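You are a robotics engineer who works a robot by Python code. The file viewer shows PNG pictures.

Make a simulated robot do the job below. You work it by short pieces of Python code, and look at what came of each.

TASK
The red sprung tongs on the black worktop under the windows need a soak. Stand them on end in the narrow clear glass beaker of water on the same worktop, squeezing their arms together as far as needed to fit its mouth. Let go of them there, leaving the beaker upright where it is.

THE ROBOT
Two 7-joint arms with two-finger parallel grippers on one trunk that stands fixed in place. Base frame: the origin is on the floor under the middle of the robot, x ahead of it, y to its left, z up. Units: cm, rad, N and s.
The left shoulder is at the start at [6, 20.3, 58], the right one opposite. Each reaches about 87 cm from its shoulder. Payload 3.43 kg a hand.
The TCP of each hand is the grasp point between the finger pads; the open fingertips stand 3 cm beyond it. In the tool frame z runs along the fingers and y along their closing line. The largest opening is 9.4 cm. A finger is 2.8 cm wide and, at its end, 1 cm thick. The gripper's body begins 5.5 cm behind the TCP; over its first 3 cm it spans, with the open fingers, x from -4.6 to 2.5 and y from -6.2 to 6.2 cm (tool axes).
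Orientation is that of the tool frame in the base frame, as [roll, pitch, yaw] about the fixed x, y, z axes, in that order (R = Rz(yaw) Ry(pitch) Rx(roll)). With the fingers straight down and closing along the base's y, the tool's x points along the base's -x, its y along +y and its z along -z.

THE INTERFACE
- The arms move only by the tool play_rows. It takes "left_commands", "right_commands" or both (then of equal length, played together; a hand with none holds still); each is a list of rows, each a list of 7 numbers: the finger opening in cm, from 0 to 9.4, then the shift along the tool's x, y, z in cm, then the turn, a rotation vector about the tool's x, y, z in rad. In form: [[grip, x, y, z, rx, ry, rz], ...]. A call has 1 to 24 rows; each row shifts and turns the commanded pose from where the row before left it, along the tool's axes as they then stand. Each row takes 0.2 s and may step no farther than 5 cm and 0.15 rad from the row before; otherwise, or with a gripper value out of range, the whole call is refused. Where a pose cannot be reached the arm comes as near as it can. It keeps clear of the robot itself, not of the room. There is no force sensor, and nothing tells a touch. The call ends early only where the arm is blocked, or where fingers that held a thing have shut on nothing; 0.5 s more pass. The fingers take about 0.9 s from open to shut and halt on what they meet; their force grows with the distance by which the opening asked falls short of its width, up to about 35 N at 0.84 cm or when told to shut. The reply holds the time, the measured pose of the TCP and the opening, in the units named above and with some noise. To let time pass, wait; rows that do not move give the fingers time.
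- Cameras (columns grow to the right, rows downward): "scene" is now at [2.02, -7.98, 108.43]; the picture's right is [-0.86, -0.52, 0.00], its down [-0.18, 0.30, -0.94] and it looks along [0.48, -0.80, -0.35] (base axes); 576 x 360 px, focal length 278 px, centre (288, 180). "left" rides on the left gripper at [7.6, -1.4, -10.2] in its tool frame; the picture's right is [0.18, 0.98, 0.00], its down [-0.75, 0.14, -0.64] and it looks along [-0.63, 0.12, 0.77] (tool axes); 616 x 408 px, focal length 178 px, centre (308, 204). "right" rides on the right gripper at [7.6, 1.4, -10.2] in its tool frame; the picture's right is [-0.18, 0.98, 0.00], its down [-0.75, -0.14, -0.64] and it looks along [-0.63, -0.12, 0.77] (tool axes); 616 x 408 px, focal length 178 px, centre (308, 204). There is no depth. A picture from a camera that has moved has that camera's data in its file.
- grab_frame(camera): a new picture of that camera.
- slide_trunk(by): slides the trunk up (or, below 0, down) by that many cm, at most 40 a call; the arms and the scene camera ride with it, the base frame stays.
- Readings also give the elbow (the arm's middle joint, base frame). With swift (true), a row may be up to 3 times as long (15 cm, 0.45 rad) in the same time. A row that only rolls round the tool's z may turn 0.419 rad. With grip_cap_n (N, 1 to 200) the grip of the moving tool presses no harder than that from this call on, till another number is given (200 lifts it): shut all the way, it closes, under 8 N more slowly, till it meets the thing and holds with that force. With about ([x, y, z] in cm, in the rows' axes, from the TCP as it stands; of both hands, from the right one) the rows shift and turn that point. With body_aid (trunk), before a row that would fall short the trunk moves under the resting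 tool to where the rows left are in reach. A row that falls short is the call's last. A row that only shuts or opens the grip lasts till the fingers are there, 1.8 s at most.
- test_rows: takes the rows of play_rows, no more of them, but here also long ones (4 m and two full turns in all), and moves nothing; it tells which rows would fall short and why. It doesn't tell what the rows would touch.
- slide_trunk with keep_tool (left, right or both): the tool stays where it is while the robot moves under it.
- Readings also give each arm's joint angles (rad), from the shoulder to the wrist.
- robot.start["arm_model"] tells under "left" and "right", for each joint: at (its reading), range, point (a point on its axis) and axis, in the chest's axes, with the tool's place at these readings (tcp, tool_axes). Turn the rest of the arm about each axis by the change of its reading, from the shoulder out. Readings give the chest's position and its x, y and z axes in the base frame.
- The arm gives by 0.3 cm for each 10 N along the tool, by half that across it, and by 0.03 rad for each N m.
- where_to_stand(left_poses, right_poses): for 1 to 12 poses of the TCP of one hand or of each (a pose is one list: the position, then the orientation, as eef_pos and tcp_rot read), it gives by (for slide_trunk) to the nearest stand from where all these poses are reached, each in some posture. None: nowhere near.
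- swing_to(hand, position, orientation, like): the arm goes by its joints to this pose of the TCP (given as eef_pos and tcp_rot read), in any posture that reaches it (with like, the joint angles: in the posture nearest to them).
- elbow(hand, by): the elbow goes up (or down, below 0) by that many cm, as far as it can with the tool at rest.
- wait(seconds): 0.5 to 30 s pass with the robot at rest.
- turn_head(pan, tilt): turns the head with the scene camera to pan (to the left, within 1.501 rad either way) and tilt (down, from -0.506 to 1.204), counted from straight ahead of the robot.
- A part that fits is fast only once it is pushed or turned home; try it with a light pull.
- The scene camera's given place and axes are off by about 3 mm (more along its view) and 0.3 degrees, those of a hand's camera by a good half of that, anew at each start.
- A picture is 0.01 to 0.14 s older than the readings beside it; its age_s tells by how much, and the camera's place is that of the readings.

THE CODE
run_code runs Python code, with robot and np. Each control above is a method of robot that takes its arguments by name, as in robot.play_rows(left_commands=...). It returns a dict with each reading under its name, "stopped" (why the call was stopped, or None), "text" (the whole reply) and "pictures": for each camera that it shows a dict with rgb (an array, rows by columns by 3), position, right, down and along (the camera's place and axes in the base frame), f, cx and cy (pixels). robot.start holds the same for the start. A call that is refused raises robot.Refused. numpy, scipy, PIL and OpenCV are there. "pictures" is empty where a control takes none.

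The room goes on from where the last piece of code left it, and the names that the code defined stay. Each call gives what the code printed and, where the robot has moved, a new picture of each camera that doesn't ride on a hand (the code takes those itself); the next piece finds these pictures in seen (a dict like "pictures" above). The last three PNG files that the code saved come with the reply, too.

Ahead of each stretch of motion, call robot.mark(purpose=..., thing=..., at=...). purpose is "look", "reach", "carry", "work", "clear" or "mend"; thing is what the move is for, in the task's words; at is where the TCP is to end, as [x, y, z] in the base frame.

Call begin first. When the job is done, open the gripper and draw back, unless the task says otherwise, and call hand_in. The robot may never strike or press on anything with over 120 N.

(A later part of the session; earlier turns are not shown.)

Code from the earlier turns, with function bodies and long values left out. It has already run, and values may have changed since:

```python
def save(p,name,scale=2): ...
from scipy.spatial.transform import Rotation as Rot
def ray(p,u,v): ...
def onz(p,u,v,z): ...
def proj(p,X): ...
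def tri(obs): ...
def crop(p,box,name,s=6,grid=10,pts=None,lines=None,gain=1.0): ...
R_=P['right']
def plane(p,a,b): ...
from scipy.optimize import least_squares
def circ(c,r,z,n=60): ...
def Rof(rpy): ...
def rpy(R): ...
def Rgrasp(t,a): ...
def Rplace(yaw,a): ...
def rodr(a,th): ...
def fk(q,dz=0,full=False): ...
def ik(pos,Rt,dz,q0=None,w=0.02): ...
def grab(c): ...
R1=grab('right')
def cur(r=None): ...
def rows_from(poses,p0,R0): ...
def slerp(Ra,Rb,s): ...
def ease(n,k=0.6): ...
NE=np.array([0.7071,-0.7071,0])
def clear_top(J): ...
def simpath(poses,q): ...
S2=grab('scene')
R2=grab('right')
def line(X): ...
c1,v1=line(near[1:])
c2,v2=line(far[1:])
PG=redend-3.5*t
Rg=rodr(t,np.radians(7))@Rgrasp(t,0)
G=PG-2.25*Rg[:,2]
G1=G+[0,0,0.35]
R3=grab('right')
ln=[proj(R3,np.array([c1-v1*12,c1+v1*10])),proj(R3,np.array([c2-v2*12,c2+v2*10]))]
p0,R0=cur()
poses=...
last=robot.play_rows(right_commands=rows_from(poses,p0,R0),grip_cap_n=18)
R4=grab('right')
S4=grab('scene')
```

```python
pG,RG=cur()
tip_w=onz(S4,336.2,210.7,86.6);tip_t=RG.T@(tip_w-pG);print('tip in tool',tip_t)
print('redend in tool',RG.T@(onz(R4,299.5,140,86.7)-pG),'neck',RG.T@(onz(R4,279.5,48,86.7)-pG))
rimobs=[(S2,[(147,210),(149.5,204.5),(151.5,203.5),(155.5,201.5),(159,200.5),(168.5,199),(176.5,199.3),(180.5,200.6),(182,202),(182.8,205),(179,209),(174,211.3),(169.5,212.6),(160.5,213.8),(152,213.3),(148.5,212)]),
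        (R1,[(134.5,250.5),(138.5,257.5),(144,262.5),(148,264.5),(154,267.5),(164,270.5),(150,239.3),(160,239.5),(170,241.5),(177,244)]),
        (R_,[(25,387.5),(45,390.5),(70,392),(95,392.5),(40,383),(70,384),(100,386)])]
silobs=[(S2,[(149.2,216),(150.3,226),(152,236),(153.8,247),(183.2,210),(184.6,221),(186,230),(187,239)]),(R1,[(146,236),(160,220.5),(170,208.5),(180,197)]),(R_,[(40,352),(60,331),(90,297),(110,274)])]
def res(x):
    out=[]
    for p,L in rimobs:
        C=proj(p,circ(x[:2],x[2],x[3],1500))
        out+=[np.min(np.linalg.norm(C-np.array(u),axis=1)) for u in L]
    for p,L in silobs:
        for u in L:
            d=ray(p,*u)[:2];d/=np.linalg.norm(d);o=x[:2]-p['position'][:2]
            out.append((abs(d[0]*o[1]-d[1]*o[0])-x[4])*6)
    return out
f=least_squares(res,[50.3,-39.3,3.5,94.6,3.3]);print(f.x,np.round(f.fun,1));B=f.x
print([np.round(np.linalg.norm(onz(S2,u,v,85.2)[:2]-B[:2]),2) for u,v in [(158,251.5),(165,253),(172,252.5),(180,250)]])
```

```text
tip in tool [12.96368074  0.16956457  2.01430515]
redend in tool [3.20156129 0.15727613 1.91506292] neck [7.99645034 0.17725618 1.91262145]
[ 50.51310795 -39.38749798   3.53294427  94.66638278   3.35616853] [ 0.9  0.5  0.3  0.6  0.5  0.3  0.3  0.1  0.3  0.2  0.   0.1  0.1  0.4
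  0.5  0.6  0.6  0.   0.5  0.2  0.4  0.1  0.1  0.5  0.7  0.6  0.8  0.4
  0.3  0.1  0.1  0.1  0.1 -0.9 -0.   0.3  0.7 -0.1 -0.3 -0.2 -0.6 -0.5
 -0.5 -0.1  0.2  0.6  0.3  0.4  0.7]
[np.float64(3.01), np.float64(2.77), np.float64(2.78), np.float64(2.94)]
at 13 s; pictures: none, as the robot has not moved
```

```python
tip_t=np.array([13.0,0.1,2.0]);top_t=np.array([-14.8,0,2.0])
def bez(Ps,s):
    Ps=[np.array(p,float) for p in Ps]
    while len(Ps)>1: Ps=[(1-s)*a+s*b for a,b in zip(Ps[:-1],Ps[1:])]
    return Ps[0]
def carry(yaw,n=18):
    Rp=Rplace(np.radians(yaw),0)
    Ph=np.array([B[0],B[1],97.0])-Rp@tip_t
    C=[pG,pG+[-0.5,4.5,11],Ph+[-6,-11,1.0],Ph]
    out=[]
    for s in ease(n,0.5):
        u=np.clip((s-0.03)/0.97,0,1)
        out.append((bez(C,s),slerp(RG,Rp,u),0))
    return out,Rp,Ph
for yaw in [20,0]:
    poses,Rp,Ph=carry(yaw)
    q=simpath(poses,np.array(last['right_joint angles']))
    down=[(Ph-[0,0,11.5*s],Rp,0) for s in ease(4)]
    back=[(Ph-[0,0,11.5]-Rp[:,2]*8*s,Rp,0) for s in [0.5,1]]
    simpath(down+back,q)
    rows=rows_from(poses+down+back,pG,RG)
    print(np.round(np.linalg.norm(np.array(rows)[:,1:4],axis=1),1),np.round(np.linalg.norm(np.array(rows)[:,4:],axis=1),2))
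    print(robot.test_rows(right_commands=rows)['text'])
    for p,R,g in poses: 
        a=p+R@tip_t;b=p+R@top_t;print(np.round(a,1),round(np.linalg.norm(a[:2]-B[:2]),1),np.round(b,1))
```

```text
[ 36.7 -64.8  89.7] [ 0.66  0.39 -0.14  0.52 -0.23  1.85 -1.35] 0.0 elb [ 19. -41.  94.] clr 14.4
[ 36.7 -64.2  91. ] [ 0.69  0.4  -0.11  0.46 -0.18  1.89 -1.35] 0.0 elb [ 19. -41.  94.] clr 14.2
[ 36.9 -63.4  92.6] [ 0.72  0.42 -0.08  0.36 -0.11  1.95 -1.33] 0.01 elb [ 19. -41.  94.] clr 13.5
[ 37.1 -62.5  94.3] [ 0.74  0.43 -0.05  0.26 -0.04  2.01 -1.3 ] 0.11 elb [ 19. -42.  93.] clr 12.9
[ 37.4 -61.4  96.2] [ 0.76  0.41  0.    0.26  0.03  2.01 -1.25] 0.28 elb [ 18. -42.  94.] clr 13.7
[ 37.9 -60.   98.2] [ 0.79  0.39  0.06  0.24  0.1   2.01 -1.18] 0.35 elb [ 18. -42.  94.] clr 14.3
[ 38.6 -58.6 100.1] [ 0.8   0.38  0.11  0.22  0.17  2.   -1.12] 0.3 elb [ 17. -41.  94.] clr 14.8
[ 39.4 -56.9 102. ] [ 0.81  0.36  0.16  0.22  0.25  1.97 -1.05] 0.07 elb [ 17. -41.  95.] clr 15.4
[ 40.3 -55.2 103.8] [ 0.78  0.43  0.23  0.05  0.26  2.01 -0.95] 0.17 elb [ 19. -41.  94.] clr 13.3
[ 41.3 -53.3 105.4] [ 0.75  0.42  0.27  0.03  0.3   1.96 -0.88] 0.72 elb [ 19. -41.  94.] clr 13.5
[ 42.3 -51.4 106.8] [ 0.73  0.42  0.31  0.03  0.34  1.91 -0.83] 1.48 elb [ 19. -40.  94.] clr 13.9
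[ 43.4 -49.5 108. ] [ 0.69  0.42  0.33  0.03  0.37  1.84 -0.78] 2.39 elb [ 20. -40.  94.] clr 14.1
[ 44.5 -47.6 108.8] [ 0.65  0.42  0.35  0.03  0.39  1.78 -0.74] 3.4 elb [ 20. -39.  94.] clr 14.2
[ 45.5 -45.8 109.5] [ 0.61  0.43  0.36  0.03  0.4   1.72 -0.72] 4.47 elb [ 21. -39.  94.] clr 14.2
[ 46.5 -44.1 109.8] [ 0.57  0.44  0.37  0.03  0.41  1.66 -0.7 ] 5.55 elb [ 22. -38.  94.] clr 14.1
[ 47.4 -42.5 110. ] [ 0.53  0.45  0.38  0.03  0.42  1.6  -0.69] 6.59 elb [ 22. -38.  94.] clr 13.9
[ 48.1 -41.2 110.1] [ 0.5   0.47  0.38  0.03  0.43  1.55 -0.69] 7.53 elb [ 23. -38.  94.] clr 13.7
[ 48.7 -40.2 110. ] [ 0.48  0.48  0.39  0.03  0.44  1.51 -0.7 ] 8.32 elb [ 23. -37.  94.] clr 13.5
[ 48.7 -40.2 107.8] [ 0.51  0.51  0.4   0.03  0.46  1.53 -0.72] 9.45 elb [ 24. -38.  93.] clr 12.5
[ 48.7 -40.2 104.2] [ 0.55  0.55  0.42  0.03  0.49  1.56 -0.77] 11.17 elb [ 24. -39.  92.] clr 10.9
[ 48.7 -40.2 100.7] [ 0.59  0.6   0.44  0.03  0.51  1.59 -0.83] 12.81 elb [ 25. -40.  91.] clr 9.1
[ 48.7 -40.2  98.5] [ 0.61  0.63  0.45  0.03  0.53  1.6  -0.86] 13.79 elb [ 26. -40.  90.] clr 7.9
[ 44.9 -41.5  98.5] [ 0.72  0.59  0.48  0.03  0.58  1.69 -0.86] 14.45 elb [ 23. -42.  90.] clr 8.5
[ 41.2 -42.9  98.5] [ 0.85  0.56  0.53  0.03  0.64  1.77 -0.87] 14.95 elb [ 21. -43.  90.] clr 9.1
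[1.2 1.5 1.8 2.  2.2 2.4 2.5 2.6 2.7 2.6 2.6 2.5 2.4 2.2 2.  1.8 1.5 1.2
 2.2 3.5 3.5 2.2 4.  4. ] [0.   0.07 0.08 0.09 0.1  0.1  0.11 0.11 0.11 0.11 0.11 0.11 0.1  0.1
 0.09 0.08 0.07 0.05 0.   0.   0.   0.   0.   0.  ]
right hand would fall short: row 5 (row 5: joint 6 at its end (1 is at the shoulder); short by 1.1 cm and 0.052 rad; another posture of the arm reaches the last pose; with body_aid the robot looks for a place from which the rows are in reach)
[ 25.1 -70.7  87.6] 40.3 [ 50.1 -58.5  87.8]
[ 25.3 -70.   88.1] 39.7 [ 50.2 -57.9  90.1]
[ 25.6 -69.1  88.7] 38.8 [ 50.4 -57.1  92.8]
[ 26.2 -68.   89.4] 37.5 [ 50.5 -56.1  95.8]
[ 27.  -66.6  90.1] 36.0 [ 50.7 -55.1  99.1]
[ 28.2 -65.   90.9] 34.0 [ 50.8 -53.9 102.5]
[ 29.6 -63.2  91.7] 31.7 [ 51.  -52.7 106. ]
[ 31.2 -61.1  92.6] 29.0 [ 51.1 -51.4 109.4]
[ 33.1 -58.9  93.4] 26.1 [ 51.2 -50.  112.6]
[ 35.2 -56.5  94.2] 22.9 [ 51.2 -48.6 115.5]
[ 37.4 -54.   94.9] 19.6 [ 51.3 -47.2 118. ]
[ 39.7 -51.5  95.5] 16.2 [ 51.2 -45.9 120.2]
[ 41.9 -49.   96. ] 12.9 [ 51.1 -44.5 121.9]
[ 44.1 -46.6  96.4] 9.7 [ 51.  -43.3 123.1]
[ 46.1 -44.4  96.7] 6.7 [ 50.9 -42.1 124. ]
[ 47.8 -42.5  96.9] 4.1 [ 50.8 -41.1 124.5]
[ 49.3 -40.8  97. ] 1.8 [ 50.7 -40.2 124.7]
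[ 50.5 -39.4  97. ] 0.0 [ 50.5 -39.5 124.8]
[ 36.7 -64.8  89.7] [ 0.66  0.39 -0.14  0.52 -0.24  1.85 -1.35] 0.0 elb [ 19. -41.  94.] clr 14.4
[ 36.7 -64.2  91. ] [ 0.68  0.37 -0.12  0.51 -0.18  1.86 -1.33] 0.0 elb [ 18. -40.  95.] clr 15.0
[ 36.9 -63.4  92.6] [ 0.69  0.35 -0.1   0.5  -0.13  1.86 -1.3 ] 0.0 elb [ 17. -40.  95.] clr 15.9
[ 37.1 -62.4  94.3] [ 0.71  0.32 -0.08  0.5  -0.06  1.85 -1.26] 0.0 elb [ 17. -40.  96.] clr 16.9
[ 37.4 -61.3  96.2] [ 0.72  0.27 -0.06  0.52  0.01  1.83 -1.21] 0.0 elb [ 15. -39.  97.] clr 18.3
[ 37.9 -59.9  98.2] [ 0.72  0.22 -0.04  0.56  0.09  1.78 -1.15] 0.0 elb [ 14. -38.  98.] clr 20.1
[ 38.5 -58.4 100.1] [ 0.72  0.16 -0.02  0.64  0.16  1.71 -1.1 ] 0.0 elb [ 13. -37.  99.] clr 22.1
[ 39.3 -56.7 102. ] [ 0.71  0.09 -0.01  0.72  0.23  1.62 -1.05] 0.0 elb [ 11. -36. 100.] clr 24.1
[ 40.2 -54.8 103.8] [ 0.7   0.02  0.01  0.83  0.29  1.51 -1.01] 0.0 elb [  9. -35. 101.] clr 26.2
[ 41.2 -52.9 105.4] [ 0.68 -0.05  0.03  0.93  0.35  1.39 -0.97] 0.0 elb [  8. -33. 101.] clr 28.0
[ 42.2 -50.9 106.8] [ 0.66 -0.11  0.05  1.05  0.4   1.26 -0.94] 0.0 elb [  6. -32. 102.] clr 29.5
[ 43.3 -48.9 108. ] [ 0.64 -0.17  0.07  1.16  0.45  1.12 -0.93] 0.0 elb [  4. -31. 102.] clr 29.9
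[ 44.4 -47.  108.8] [ 0.62 -0.22  0.09  1.27  0.51  0.97 -0.92] 0.0 elb [  3. -30. 103.] clr 29.8
[ 45.4 -45.1 109.5] [ 0.59 -0.26  0.12  1.37  0.57  0.83 -0.93] 0.0 elb [  2. -29. 103.] clr 29.3
[ 46.3 -43.4 109.8] [ 0.55 -0.29  0.13  1.46  0.63  0.69 -0.96] 0.0 elb [  1. -28. 103.] clr 28.5
[ 47.2 -41.9 110. ] [ 0.5  -0.31  0.14  1.54  0.7   0.56 -1.  ] 0.0 elb [ -0. -28. 103.] clr 27.5
[ 47.9 -40.5 110.1] [ 0.44 -0.32  0.13  1.61  0.78  0.44 -1.07] 0.0 elb [ -1. -28. 102.] clr 26.4
[ 48.5 -39.5 110. ] [ 0.36 -0.33  0.11  1.66  0.85  0.34 -1.14] 0.0 elb [ -1. -29. 102.] clr 25.4
[ 48.5 -39.5 107.8] [ 0.24 -0.34  0.02  1.74  0.94  0.28 -1.27] 0.0 elb [ -2. -30. 102.] clr 23.3
[ 48.5 -39.5 104.2] [-0.02 -0.36 -0.19  1.86  1.09  0.18 -1.5 ] 0.01 elb [ -3. -33. 101.] clr 19.9
[ 48.5 -39.5 100.7] [ 0.01 -0.37 -0.21  1.96  1.64  0.21 -2.07] 0.02 elb [ -3. -32. 101.] clr 16.5
[ 48.5 -39.5  98.5] [ 0.1  -0.36 -0.17  2.03  1.87  0.28 -2.3 ] 0.0 elb [ -3. -32. 101.] clr 14.4
[ 44.5 -39.5  98.5] [ 0.09 -0.48 -0.19  2.1   1.71  0.27 -2.15] 0.0 elb [ -7. -31. 100.] clr 15.7
[ 40.5 -39.5  98.5] [ 0.17 -0.59 -0.18  2.16  1.51  0.32 -1.96] 0.0 elb [-10. -29.  99.] clr 17.3
[1.2 1.5 1.8 2.  2.2 2.4 2.6 2.7 2.7 2.7 2.6 2.5 2.4 2.2 2.  1.8 1.5 1.2
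 2.2 3.5 3.5 2.2 4.  4. ] [0.   0.07 0.08 0.09 0.1  0.1  0.11 0.11 0.11 0.11 0.11 0.11 0.1  0.1
 0.09 0.08 0.07 0.05 0.   0.   0.   0.   0.   0.  ]
every row is in reach
[ 25.1 -70.7  87.6] 40.3 [ 50.1 -58.5  87.8]
[ 25.2 -69.9  88.1] 39.6 [ 50.3 -58.   90.1]
[ 25.5 -68.9  88.7] 38.7 [ 50.5 -57.4  92.8]
[ 26.  -67.6  89.4] 37.4 [ 50.8 -56.6  95.8]
[ 26.8 -66.1  90.2] 35.7 [ 51.  -55.7  99.1]
[ 27.9 -64.4  91. ] 33.7 [ 51.2 -54.7 102.5]
[ 29.2 -62.4  91.8] 31.4 [ 51.4 -53.6 106. ]
[ 30.9 -60.3  92.6] 28.7 [ 51.6 -52.3 109.4]
[ 32.8 -58.   93.4] 25.7 [ 51.7 -51.  112.6]
[ 34.8 -55.6  94.2] 22.5 [ 51.7 -49.6 115.5]
[ 37.1 -53.1  94.9] 19.2 [ 51.7 -48.1 118. ]
[ 39.4 -50.7  95.5] 15.9 [ 51.6 -46.6 120.2]
[ 41.7 -48.3  96. ] 12.6 [ 51.4 -45.2 121.9]
[ 43.9 -46.1  96.4] 9.5 [ 51.2 -43.8 123.1]
[ 45.9 -44.   96.7] 6.5 [ 51.1 -42.5 124. ]
[ 47.7 -42.2  96.9] 4.0 [ 50.9 -41.3 124.5]
[ 49.3 -40.6  97. ] 1.8 [ 50.7 -40.3 124.7]
[ 50.5 -39.4  97. ] 0.0 [ 50.5 -39.5 124.8]
at 13 s; pictures: scene
```

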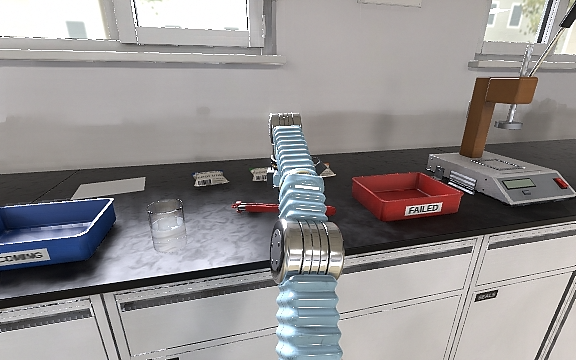

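```python
def carry(yaw,n=16):
    Rp=Rplace(np.radians(yaw),0)
    Ph=np.array([B[0],B[1],97.0])-Rp@tip_t
    C=[pG,pG+[-0.5,8.5,9.5],Ph+[-6,-8,1.0],Ph]
    out=[]
    for s in ease(n,0.5):
        u=np.clip((s-0.03)/0.97,0,1)
        out.append((bez(C,s),slerp(RG,Rp,u),0))
    return out,Rp,Ph
for yaw in [20]:
    poses,Rp,Ph=carry(yaw)
    q=simpath(poses,np.array(last['right_joint angles']))
    down=[(Ph-[0,0,11.5*s],Rp,0) for s in ease(4)]
    back=[(Ph-[0,0,11.5]-Rp[:,2]*12*s,Rp,0) for s in [0.33,0.66,1]]
    simpath(down+back,q)
    rows=rows_from(poses+down+back,pG,RG)
    print(np.round(np.linalg.norm(np.array(rows)[:,1:4],axis=1),1),np.round(np.linalg.norm(np.array(rows)[:,4:],axis=1),2))
    print(robot.test_rows(right_commands=rows)['text'])
    for p,R,g in poses: 
        a=p+R@tip_t;b=p+R@top_t;print(np.round(a,1),round(np.linalg.norm(a[:2]-B[:2]),1),np.round(b,1))
```

```text
[ 36.7 -64.3  89.7] [ 0.65  0.36 -0.13  0.58 -0.23  1.82 -1.34] 0.0 elb [ 18. -40.  95.] clr 15.4
[ 36.8 -63.1  91.1] [ 0.66  0.32 -0.11  0.6  -0.17  1.83 -1.32] 0.0 elb [ 17. -40.  96.] clr 16.6
[ 36.9 -61.7  92.8] [ 0.67  0.29 -0.09  0.61 -0.1   1.83 -1.29] 0.0 elb [ 16. -39.  97.] clr 17.9
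[ 37.2 -60.1  94.7] [ 0.69  0.25 -0.07  0.61 -0.01  1.83 -1.25] 0.0 elb [ 15. -39.  97.] clr 19.2
[ 37.7 -58.3  96.8] [ 0.7   0.21 -0.05  0.63  0.09  1.82 -1.21] 0.0 elb [ 14. -38.  98.] clr 20.5
[ 38.4 -56.5  99. ] [ 0.71  0.17 -0.03  0.65  0.19  1.79 -1.16] 0.0 elb [ 13. -37.  99.] clr 21.8
[ 39.3 -54.5 101.2] [ 0.71  0.12 -0.01  0.7   0.3   1.74 -1.11] 0.0 elb [ 12. -37.  99.] clr 23.2
[ 40.3 -52.5 103.2] [ 0.71  0.07  0.    0.76  0.4   1.67 -1.08] 0.0 elb [ 11. -36. 100.] clr 24.7
[ 41.4 -50.6 105.1] [ 0.7   0.02  0.02  0.84  0.49  1.57 -1.06] 0.0 elb [  9. -35. 101.] clr 26.2
[ 42.6 -48.7 106.8] [ 0.68 -0.03  0.03  0.94  0.58  1.46 -1.05] 0.0 elb [  8. -34. 101.] clr 27.6
[ 43.8 -46.8 108.1] [ 0.66 -0.08  0.04  1.04  0.68  1.35 -1.07] 0.0 elb [  7. -33. 102.] clr 28.3
[ 45.  -45.1 109. ] [ 0.64 -0.12  0.05  1.14  0.77  1.23 -1.11] 0.0 elb [  6. -32. 102.] clr 28.1
[ 46.1 -43.6 109.7] [ 0.62 -0.15  0.06  1.24  0.87  1.12 -1.16] 0.0 elb [  5. -31. 102.] clr 27.5
[ 47.2 -42.2 110. ] [ 0.59 -0.17  0.06  1.33  0.97  1.02 -1.24] 0.0 elb [  4. -31. 102.] clr 26.6
[ 48.  -41.1 110.1] [ 0.56 -0.19  0.06  1.41  1.07  0.95 -1.32] 0.0 elb [  4. -30. 102.] clr 25.5
[ 48.7 -40.2 110. ] [ 0.54 -0.2   0.06  1.47  1.16  0.89 -1.4 ] 0.0 elb [  3. -30. 102.] clr 24.5
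[ 48.7 -40.2 107.8] [ 0.53 -0.21  0.04  1.55  1.22  0.88 -1.49] 0.0 elb [  3. -30. 102.] clr 22.6
[ 48.7 -40.2 104.2] [ 0.52 -0.22  0.01  1.67  1.31  0.88 -1.64] 0.0 elb [  2. -30. 102.] clr 19.1
[ 48.7 -40.2 100.7] [ 0.52 -0.22 -0.03  1.77  1.4   0.89 -1.78] 0.0 elb [  2. -30. 102.] clr 15.6
[ 48.7 -40.2  98.5] [ 0.52 -0.22 -0.04  1.83  1.45  0.89 -1.87] 0.0 elb [  3. -30. 102.] clr 13.4
[ 44.9 -41.5  98.5] [ 0.55 -0.28 -0.11  1.87  1.41  0.99 -1.85] 0.0 elb [  1. -29. 102.] clr 13.4
[ 41.2 -42.9  98.5] [ 0.58 -0.34 -0.18  1.9   1.38  1.08 -1.83] 0.0 elb [ -1. -28. 102.] clr 13.6
[ 37.4 -44.3  98.5] [ 0.61 -0.39 -0.26  1.91  1.33  1.18 -1.82] 0.0 elb [ -2. -27. 102.] clr 14.0
[1.4 1.8 2.2 2.5 2.8 3.  3.  3.  3.  2.8 2.6 2.3 2.  1.7 1.4 1.1 2.2 3.5
 3.5 2.2 4.  4.  4.1] [0.01 0.08 0.09 0.1  0.11 0.12 0.12 0.13 0.13 0.12 0.12 0.11 0.1  0.09
 0.08 0.06 0.   0.   0.   0.   0.   0.   0.  ]
every row is in reach
[ 25.1 -70.2  87.5] 39.9 [ 50.1 -58.   87.9]
[ 25.4 -68.9  88. ] 38.8 [ 50.3 -56.8  90.4]
[ 25.8 -67.3  88.5] 37.3 [ 50.4 -55.3  93.4]
[ 26.6 -65.5  89.2] 35.4 [ 50.6 -53.8  96.9]
[ 27.7 -63.4  90. ] 33.1 [ 50.8 -52.2 100.6]
[ 29.2 -61.2  90.9] 30.5 [ 51.  -50.5 104.5]
[ 31.  -58.8  91.8] 27.5 [ 51.1 -48.9 108.3]
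[ 33.1 -56.2  92.8] 24.2 [ 51.2 -47.4 112. ]
[ 35.5 -53.7  93.8] 20.7 [ 51.3 -45.9 115.4]
[ 38.  -51.1  94.7] 17.1 [ 51.2 -44.6 118.3]
[ 40.5 -48.6  95.5] 13.6 [ 51.2 -43.4 120.6]
[ 43.  -46.3  96.1] 10.2 [ 51.1 -42.3 122.4]
[ 45.3 -44.1  96.5] 7.0 [ 51.  -41.4 123.6]
[ 47.4 -42.2  96.8] 4.2 [ 50.8 -40.6 124.4]
[ 49.2 -40.6  97. ] 1.8 [ 50.7 -40.  124.7]
[ 50.5 -39.4  97. ] 0.0 [ 50.5 -39.5 124.8]
at 13 s; pictures: scene
```

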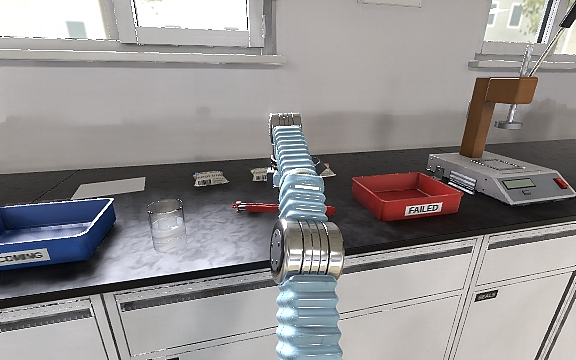

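```python
robot.mark(purpose="carry",thing="red sprung tongs",at=[float(x) for x in Ph])
last=robot.play_rows(right_commands=rows_from(poses,pG,RG));print(last['text'])
p,R=cur();print(Ph,p,Rot.from_matrix(Rp.T@R).as_rotvec(),p+R@tip_t)
R5=grab('right');save(R5,'a.png');S5=grab('scene')
crop(S5,(100,40,260,265),'b.png',s=5,grid=20,pts=[proj(S5,p+R@tip_t),proj(S5,p+R@top_t),proj(S5,[B[0],B[1],B[3]])])
```

```text
clock: 16.9
left_eef_pos: [42.52, 20.09, 97.04]
left_tcp_rot: [3.141, -0.001, -3.14]
left_width: 9.39
left_joint angles: [-0.38, 0.204, 0.063, 1.082, -0.36, 1.986, 0.319]
left_elbow: [15.81, 27.78, 101.67]
right_eef_pos: [48.76, -40.09, 109.9]
right_tcp_rot: [-0.597, 1.566, -0.247]
right_width: 1.09
right_joint angles: [0.518, -0.202, 0.051, 1.475, 1.166, 0.887, -1.41]
right_elbow: [3.05, -30.41, 102.41]
right joints allow a turn about the tool's z of: [4.363, -1.571]
trunk travel left (down, up): [-25.0, 0.0]
chest position: [0.04, -0.05, 69.41]
chest axes: [[1.0, 0.0, -0.0017], [0.0, 1.0, 0.0006], [0.0017, -0.0006, 1.0]]
head pan, tilt: [-1.028, 0.356]
[ 48.66792472 -40.16550753 110.        ] [ 48.76 -40.09 109.9 ] [-0.00093415 -0.00396795 -0.00269447] [ 50.66489747 -39.32550744  96.90781324]
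at 17 s; pictures: scene, a.png, b.png
```

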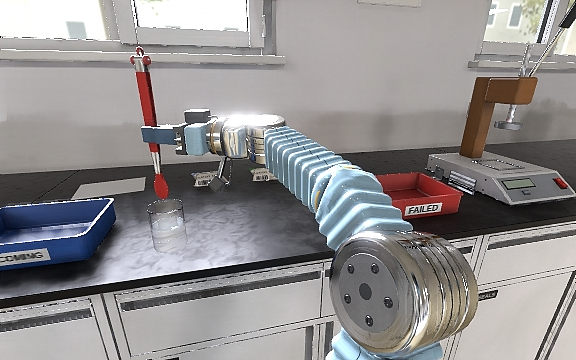

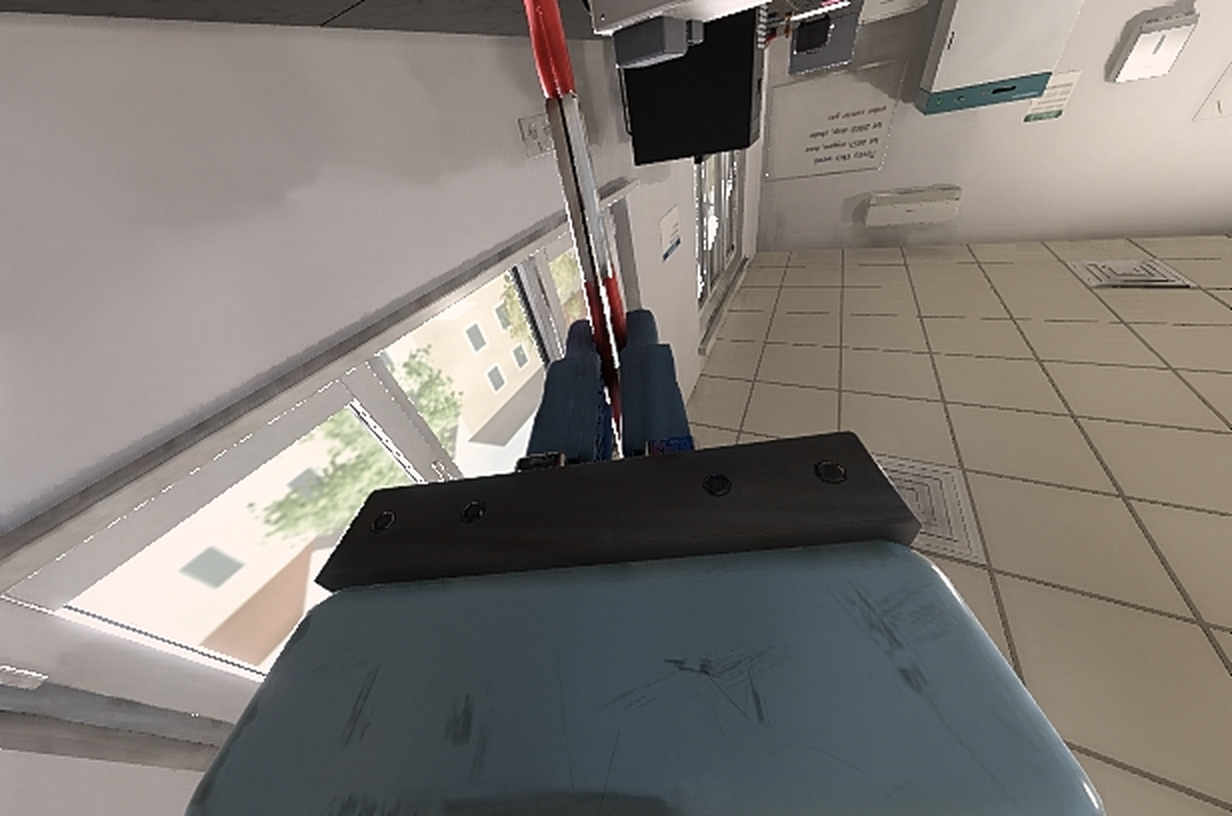

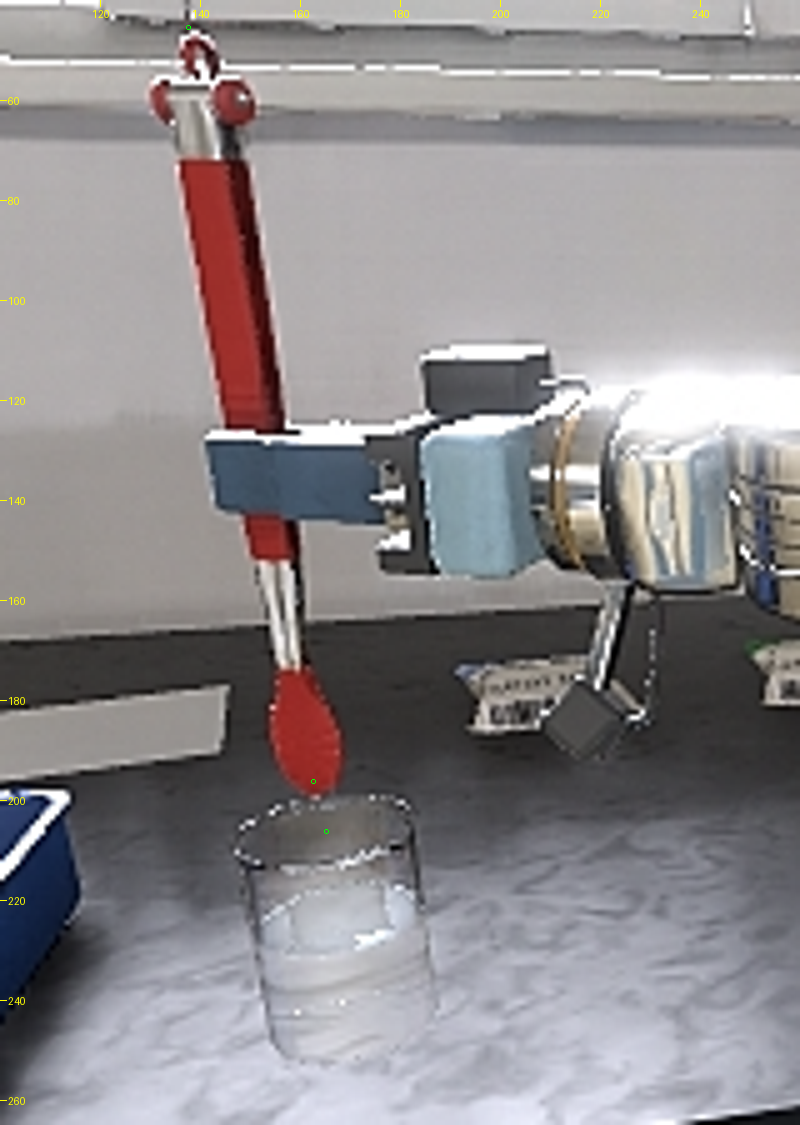

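```python
p,R=cur()
pts=[proj(S5,p+R@np.array(x)) for x in [(1.4,0.55,3),(-1.4,0.55,3),(1.4,1.55,3),(-1.4,1.55,3),(3.2,0.6,2),(8,0.4,2),(13,0.1,2),(7.6,1.4,-10.2)]]
crop(S5,(130,115,235,215),'a.png',s=10,grid=5,pts=pts,lines=[proj(S5,circ(B[:2],B[2],B[3]))])
def onplane(pic,u,v,P0,n):
    d=ray(pic,u,v);o=pic['position'];return o+d*((P0-o)@n)/(d@n)
for nme,u,v,y in [('tip',163,199,0.1),('neck',157.5,173.7,0.3),('redend',154,152,0.6),('redstart',140.7,72,0.9),('top',139,47,0)]:
    print(nme,R.T@(onplane(S5,u,v,p+R[:,1]*y,R[:,1])-p))
```

```text
tip [13.59877325  0.1         2.05267148]
neck [8.05023125 0.3        2.16927014]
redend [3.55403785 0.6        1.89341772]
redstart [-10.62058177   0.9          1.59179025]
top [-1.45662355e+01 -9.59864619e-15  1.79009557e+00]
at 17 s; pictures: a.png
```

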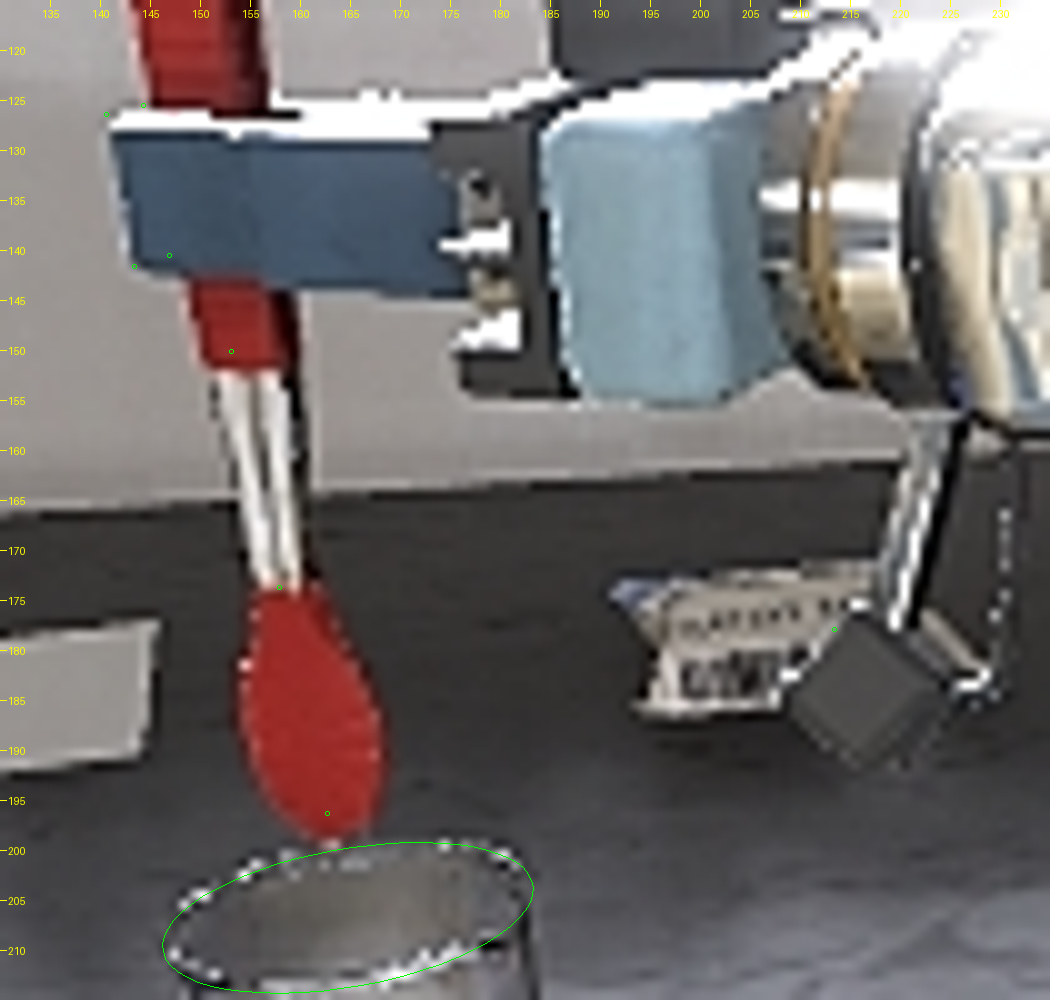

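```python
tip_t=np.array([13.35,0.1,2.05])
p0,R0=cur()
Pd=np.array([B[0],B[1],85.7])-Rp@tip_t;print(Pd)
robot.mark(purpose="carry",thing="red sprung tongs",at=[float(x) for x in Pd])
ss=[0.06,0.16,0.29,0.43,0.57,0.70,0.81,0.89,0.95,0.98,1.0]
poses=[(p0+np.r_[(Pd-p0)[:2]*min(1,s*4),(Pd-p0)[2]*s],slerp(R0,Rp,min(1,s*4)),0) for s in ss]
last=robot.play_rows(right_commands=rows_from(poses,p0,R0));print(last['text'])
p,R=cur();print(p,Rot.from_matrix(Rp.T@R).as_rotvec(),p+R@tip_t)
R6=grab('right');S6=grab('scene')
crop(R6,(160,0,440,240),'a.png',s=4,grid=20,lines=[proj(R6,circ(B[:2],B[2],B[3]))])
crop(S6,(125,160,245,270),'b.png',s=9,grid=10,pts=[proj(S6,p+R@tip_t)],lines=[proj(S6,circ(B[:2],B[2],B[3]))])
```

```text
[ 48.62094009 -40.18260853  99.05      ]
clock: 19.6
left_eef_pos: [42.52, 20.1, 97.05]
left_tcp_rot: [3.141, -0.001, -3.14]
left_width: 9.39
left_joint angles: [-0.38, 0.204, 0.063, 1.082, -0.36, 1.986, 0.318]
left_elbow: [15.81, 27.78, 101.67]
right_eef_pos: [48.53, -40.23, 99.2]
right_tcp_rot: [2.565, 1.564, 2.911]
right_width: 1.09
right_joint angles: [0.539, -0.229, -0.026, 1.817, 1.421, 0.895, -1.82]
right_elbow: [2.58, -30.11, 102.21]
right joints allow a turn about the tool's z of: [4.712, -1.047]
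trunk travel left (down, up): [-25.0, 0.0]
chest position: [0.03, -0.05, 69.4]
chest axes: [[1.0, 0.0, -0.0016], [0.0, 1.0, 0.0006], [0.0016, -0.0006, 1.0]]
head pan, tilt: [-1.028, 0.356]
[ 48.53 -40.23  99.2 ] [0.00306584 0.00569185 0.00371389] [ 50.3362305  -39.41994868  85.83899898]
at 20 s; pictures: scene, a.png, b.png
```

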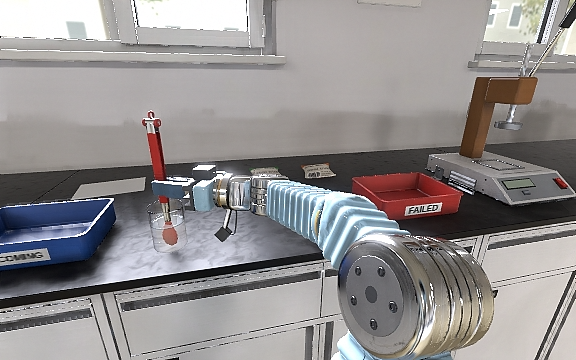

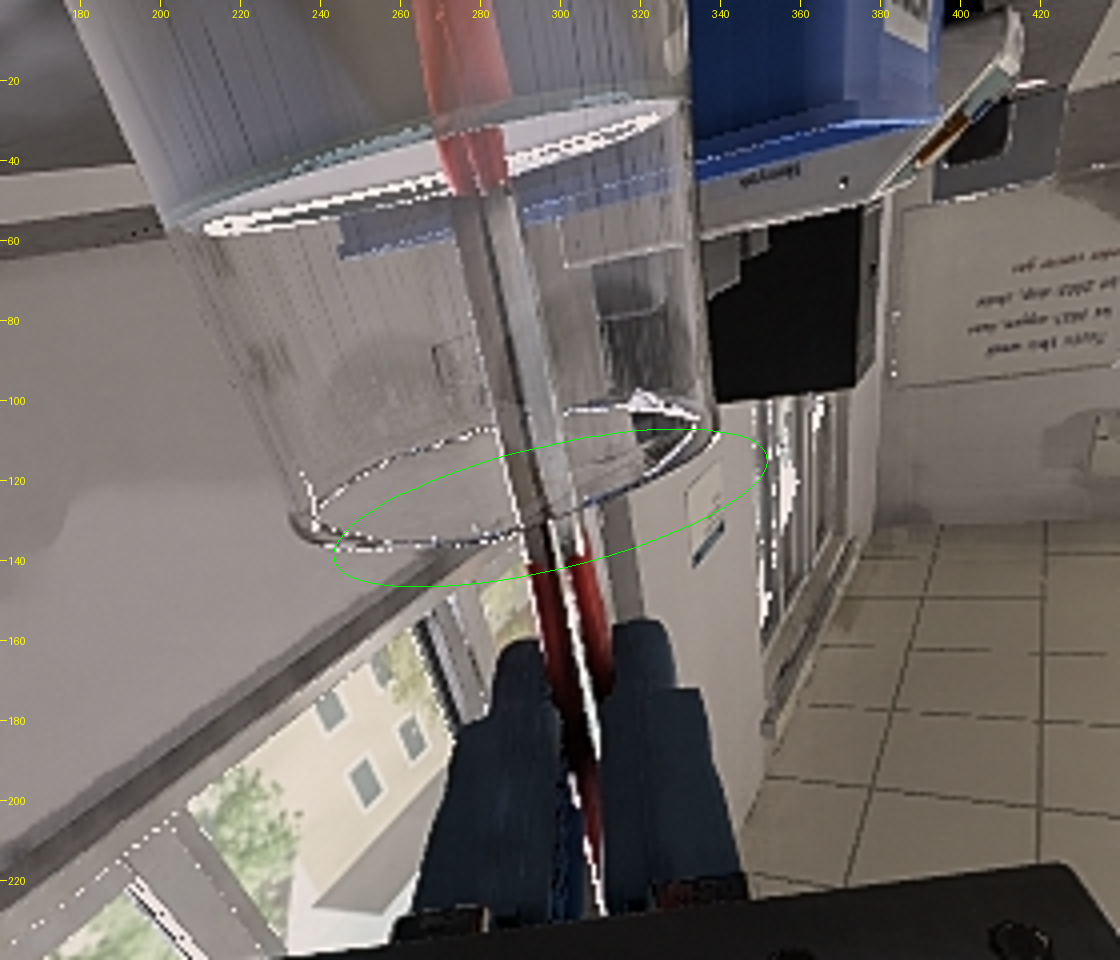

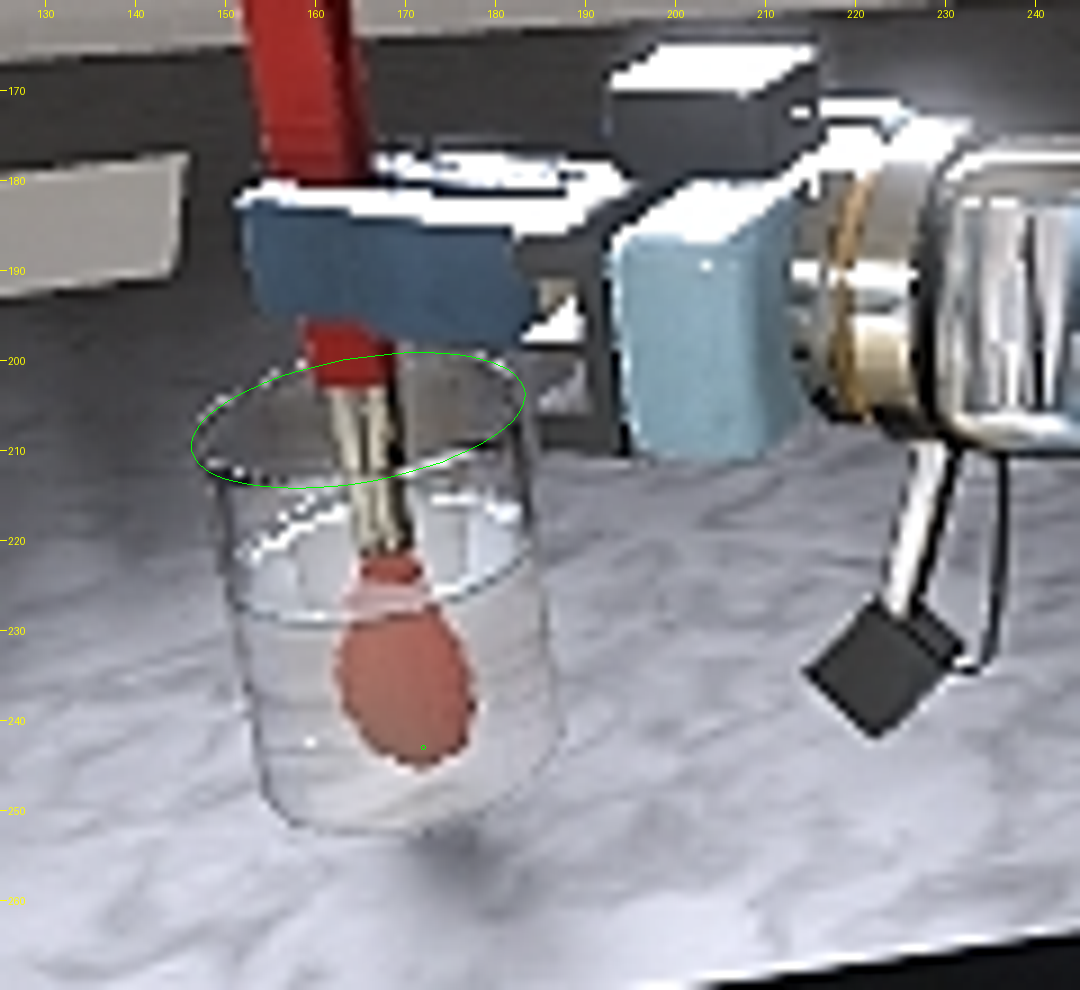

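```python
rim6=[(233,129),(236,134.5),(245,136.5),(260,137),(280,134.5),(310,125),(325,118.5),(335,112.5),(339,107),(250,118),(262,112.5),(280,107)]
sil6=[(176.5,0),(200,55),(220,98),(332,5),(333.5,45),(337,90)]
rimobs=[rimobs[0],(R6,rim6)];silobs=[silobs[0],(R6,sil6)]
f=least_squares(res,B);print(f.x,np.round(f.fun,1));B2=f.x
p,R=cur();print(R.T@(np.array([B2[0],B2[1],B2[3]])-p))
for u,v in [(275.5,0),(279.5,48),(299.5,140)]:
    print(R.T@(onplane(R6,u,v,p+R[:,2]*2.0,R[:,2])-p))
for z in [84.6,84.9,85.2]:
    print(z,[np.round(np.linalg.norm(onz(S6,u,v,z)[:2]-B2[:2]),2) for u,v in [(158,251.5),(165,252.7),(172,252.3),(180,249.5)]])
print('tip',onplane(S6,172,245.5,p+R[:,1]*0.35,R[:,1]))
crop(R6,(160,0,440,240),'a.png',s=4,grid=20,lines=[proj(R6,circ(B2[:2],B2[2],B2[3]))])
```

```text
[ 51.30245689 -39.84238689   3.54912591  94.22947095   3.42811282] [ 0.9  0.7  0.5  0.8  0.7  0.6  0.6  0.5  0.1  0.1  0.1  0.1  0.2  0.5
  0.7  0.8  0.6  0.9  0.7  0.3  0.9  0.1  0.2  0.1  0.3  0.   0.6  0.6
 -1.3 -0.4 -0.1  0.3  0.1 -0.1 -0.  -0.4 -0.   0.2 -0.1  0.9  0.5  0.5]
[ 4.9526727  -0.593986    2.76787534]
[9.90845622 0.40147784 2.        ]
[8.29583214 0.11082921 2.        ]
[3.49142792 0.09983201 2.        ]
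84.6 [np.float64(3.02), np.float64(2.64), np.float64(2.68), np.float64(2.77)]
84.9 [np.float64(3.2), np.float64(3.04), np.float64(3.15), np.float64(3.18)]
85.2 [np.float64(3.44), np.float64(3.46), np.float64(3.63), np.float64(3.61)]
tip [ 50.18888294 -39.20558668  85.39990681]
at 20 s; pictures: a.png
```

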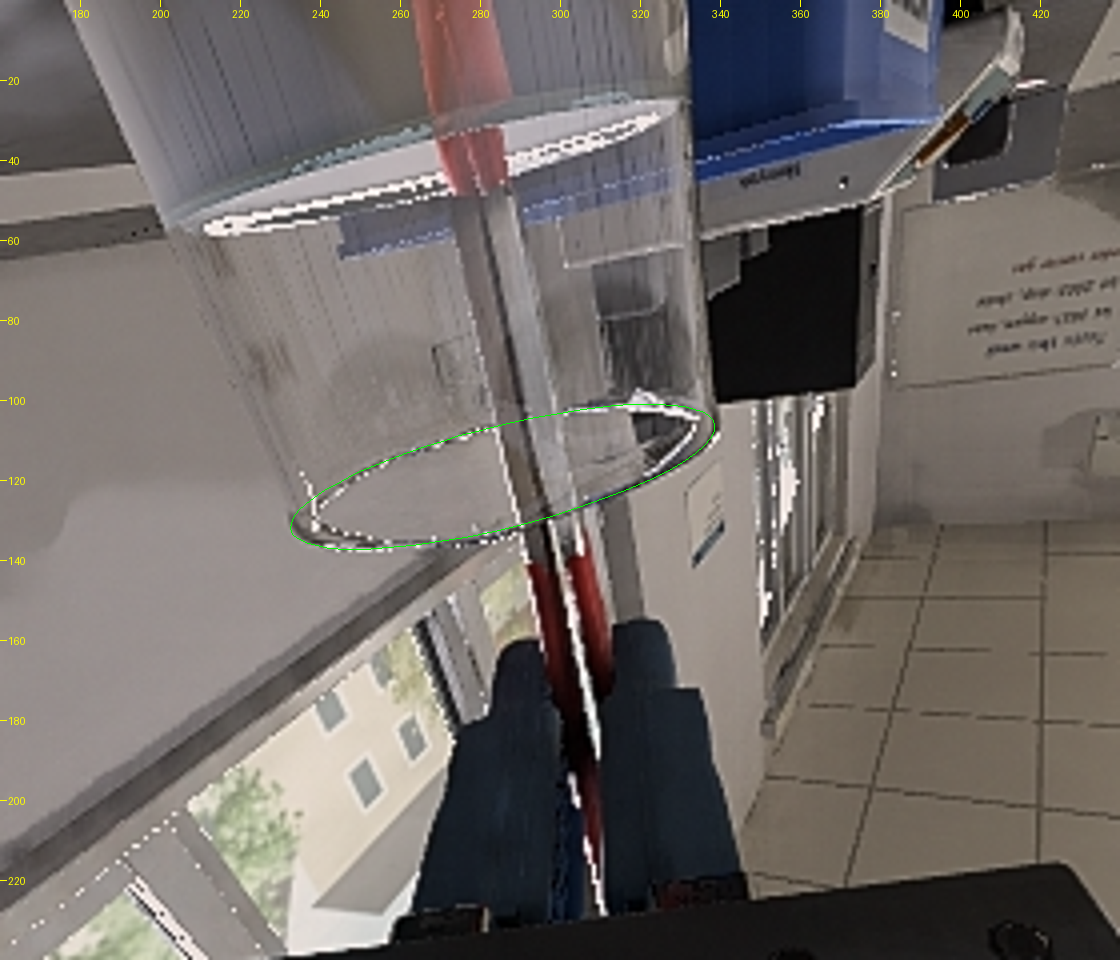

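```python
p0,R0=cur()
Pf=p0+R0@[0.22,-0.7,0.6]
robot.mark(purpose="carry",thing="red sprung tongs",at=[float(x) for x in Pf])
last=robot.play_rows(right_commands=[[0,0.0,-0.4,0.35,0,0,0],[0,0.07,-0.3,0.25,0,0,0],[0,0.15,0,0,0,0,0]]);print(last['right_eef_pos'],last['stopped'])
R7=grab('right');crop(R7,(160,0,440,240),'c.png',s=3,grid=20,lines=[proj(R7,circ(B2[:2],B2[2],B2[3]))])
robot.mark(purpose="clear",thing="red sprung tongs",at=[float(x) for x in Pf])
last=robot.play_rows(right_commands=[[g,0,0,0,0,0,0] for g in [1.7,2.3,2.9,3.5,4.1,4.7,5.6,7.0]]);print(last['text'])
R8=grab('right');S8=grab('scene')
crop(R8,(160,0,440,240),'a.png',s=4,grid=20,lines=[proj(R8,circ(B2[:2],B2[2],B2[3]))])
crop(S8,(105,100,245,270),'b.png',s=6,grid=10,lines=[proj(S8,circ(B2[:2],B2[2],B2[3]))])
```

```text
[49.28, -40.67, 98.98] None
clock: 24.8
left_eef_pos: [42.52, 20.1, 97.05]
left_tcp_rot: [3.141, -0.001, -3.14]
left_width: 9.39
left_joint angles: [-0.38, 0.204, 0.063, 1.082, -0.36, 1.986, 0.318]
left_elbow: [15.81, 27.78, 101.67]
right_eef_pos: [49.22, -40.61, 98.83]
right_tcp_rot: [2.228, 1.561, 2.576]
right_width: 6.94
right_joint angles: [0.538, -0.202, -0.033, 1.799, 1.429, 0.899, -1.833]
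right_elbow: [3.11, -30.55, 102.1]
right joints allow a turn about the tool's z of: [4.712, -1.047]
trunk travel left (down, up): [-25.0, 0.0]
chest position: [0.03, -0.05, 69.4]
chest axes: [[1.0, 0.0, -0.0016], [0.0, 1.0, 0.0006], [0.0016, -0.0006, 1.0]]
head pan, tilt: [-1.028, 0.356]
at 25 s; pictures: scene, c.png, a.png, b.png
```

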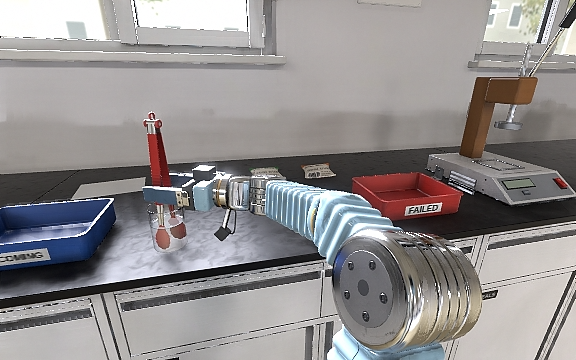

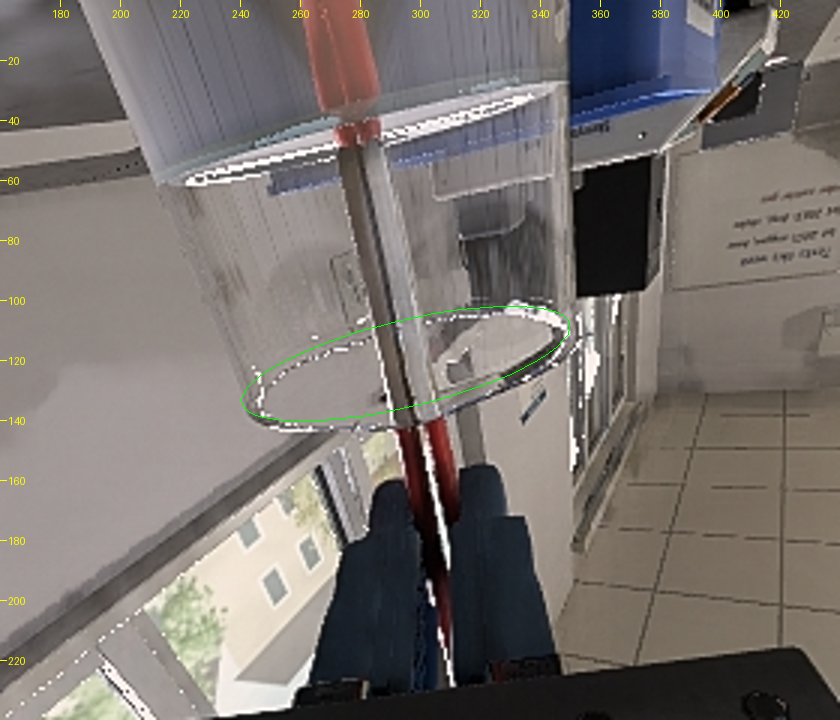

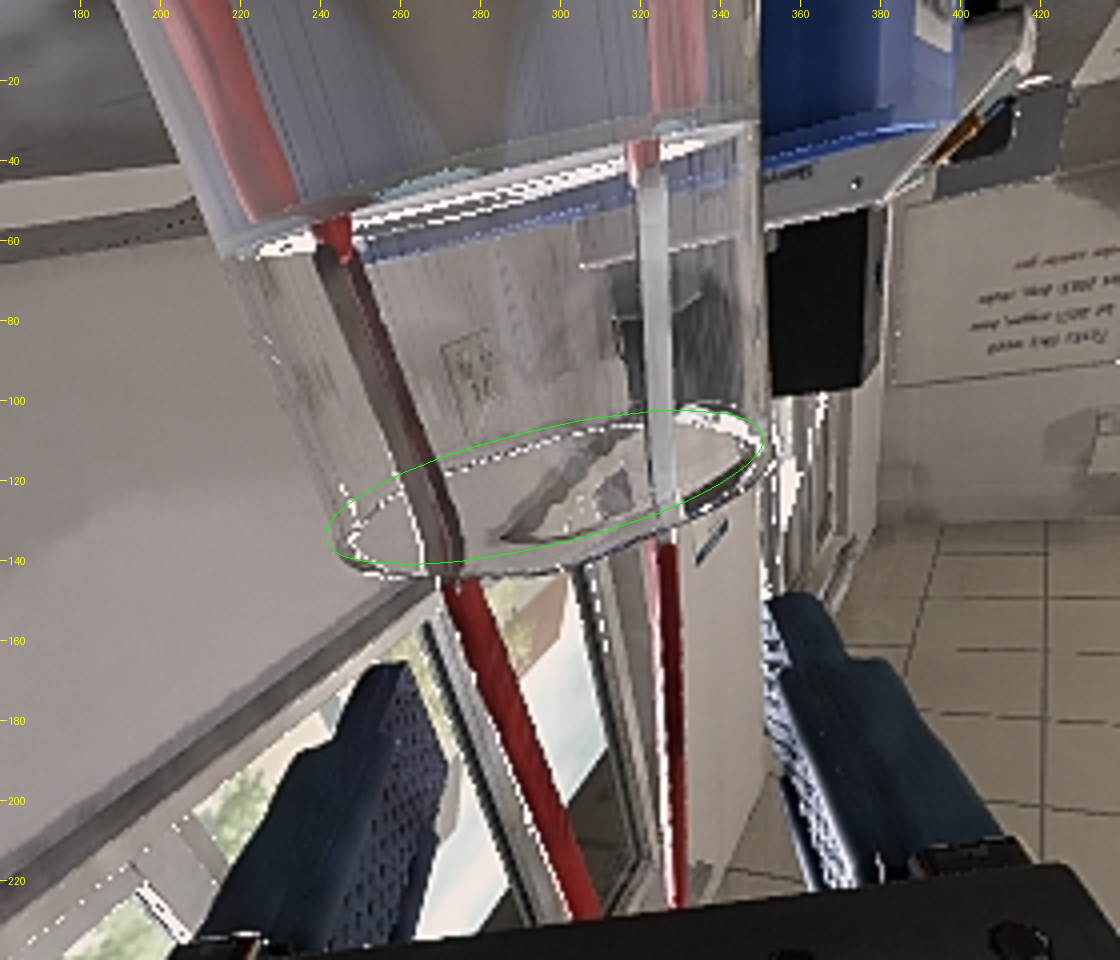

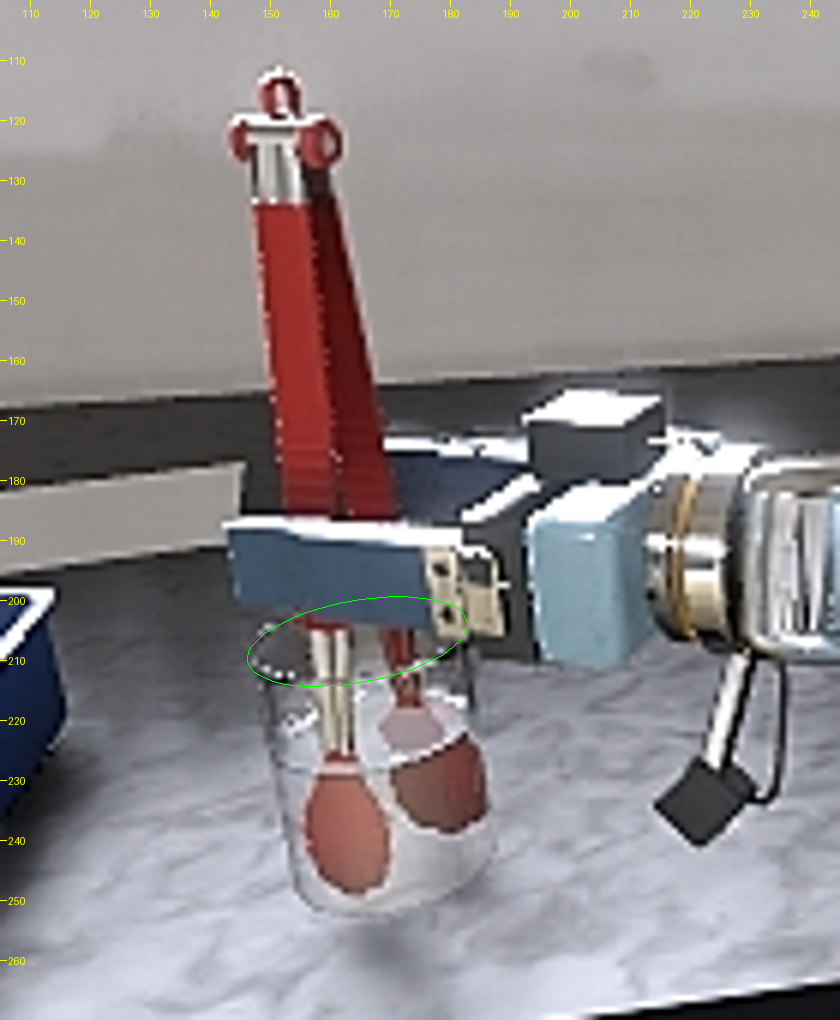

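```python
p0,R0=cur()
rows=[[8.0,0,0,-1.5,0,0,0],[9.0,-0.3,0,-2.8,0,0,0],[9.4,-0.7,0,-3.4,0,0,0],[9.4,-0.9,0,-3.2,0,0,0],[9.4,-0.7,0,-2.2,0,0,0],[9.4,-0.4,0,-1.0,0,0,0]]
print(robot.test_rows(right_commands=rows)['text'])
robot.mark(purpose="clear",thing="red sprung tongs",at=[float(x) for x in p0+R0@np.array(rows)[:,1:4].sum(0)])
last=robot.play_rows(right_commands=rows);print(last['text'])
S9=grab('scene');R9=grab('right')
import time;time.sleep(2.5)
S10=grab('scene')
crop(S9,(105,100,245,270),'a.png',s=5,grid=10,lines=[proj(S9,circ(B[:2],B[2],B[3]))])
crop(S10,(105,100,245,270),'b.png',s=5,grid=10);save(R9,'c.png')
```

```text
every row is in reach
clock: 26.5
left_eef_pos: [42.54, 20.09, 97.03]
left_tcp_rot: [3.141, -0.001, -3.14]
left_width: 9.39
left_joint angles: [-0.38, 0.206, 0.063, 1.079, -0.36, 1.988, 0.318]
left_elbow: [15.97, 27.67, 101.71]
right_eef_pos: [36.13, -45.52, 101.88]
right_tcp_rot: [2.595, 1.566, 2.94]
right_width: 9.36
right_joint angles: [0.646, -0.391, -0.25, 1.794, 1.293, 1.243, -1.691]
right_elbow: [-2.4, -26.66, 102.19]
right joints allow a turn about the tool's z of: [4.712, -1.396]
trunk travel left (down, up): [-25.0, 0.0]
chest position: [0.01, -0.05, 69.37]
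chest axes: [[1.0, 0.0, -0.0013], [0.0, 1.0, 0.0006], [0.0013, -0.0006, 1.0]]
head pan, tilt: [-1.028, 0.356]
at 26 s; pictures: scene, a.png, b.png, c.png
```

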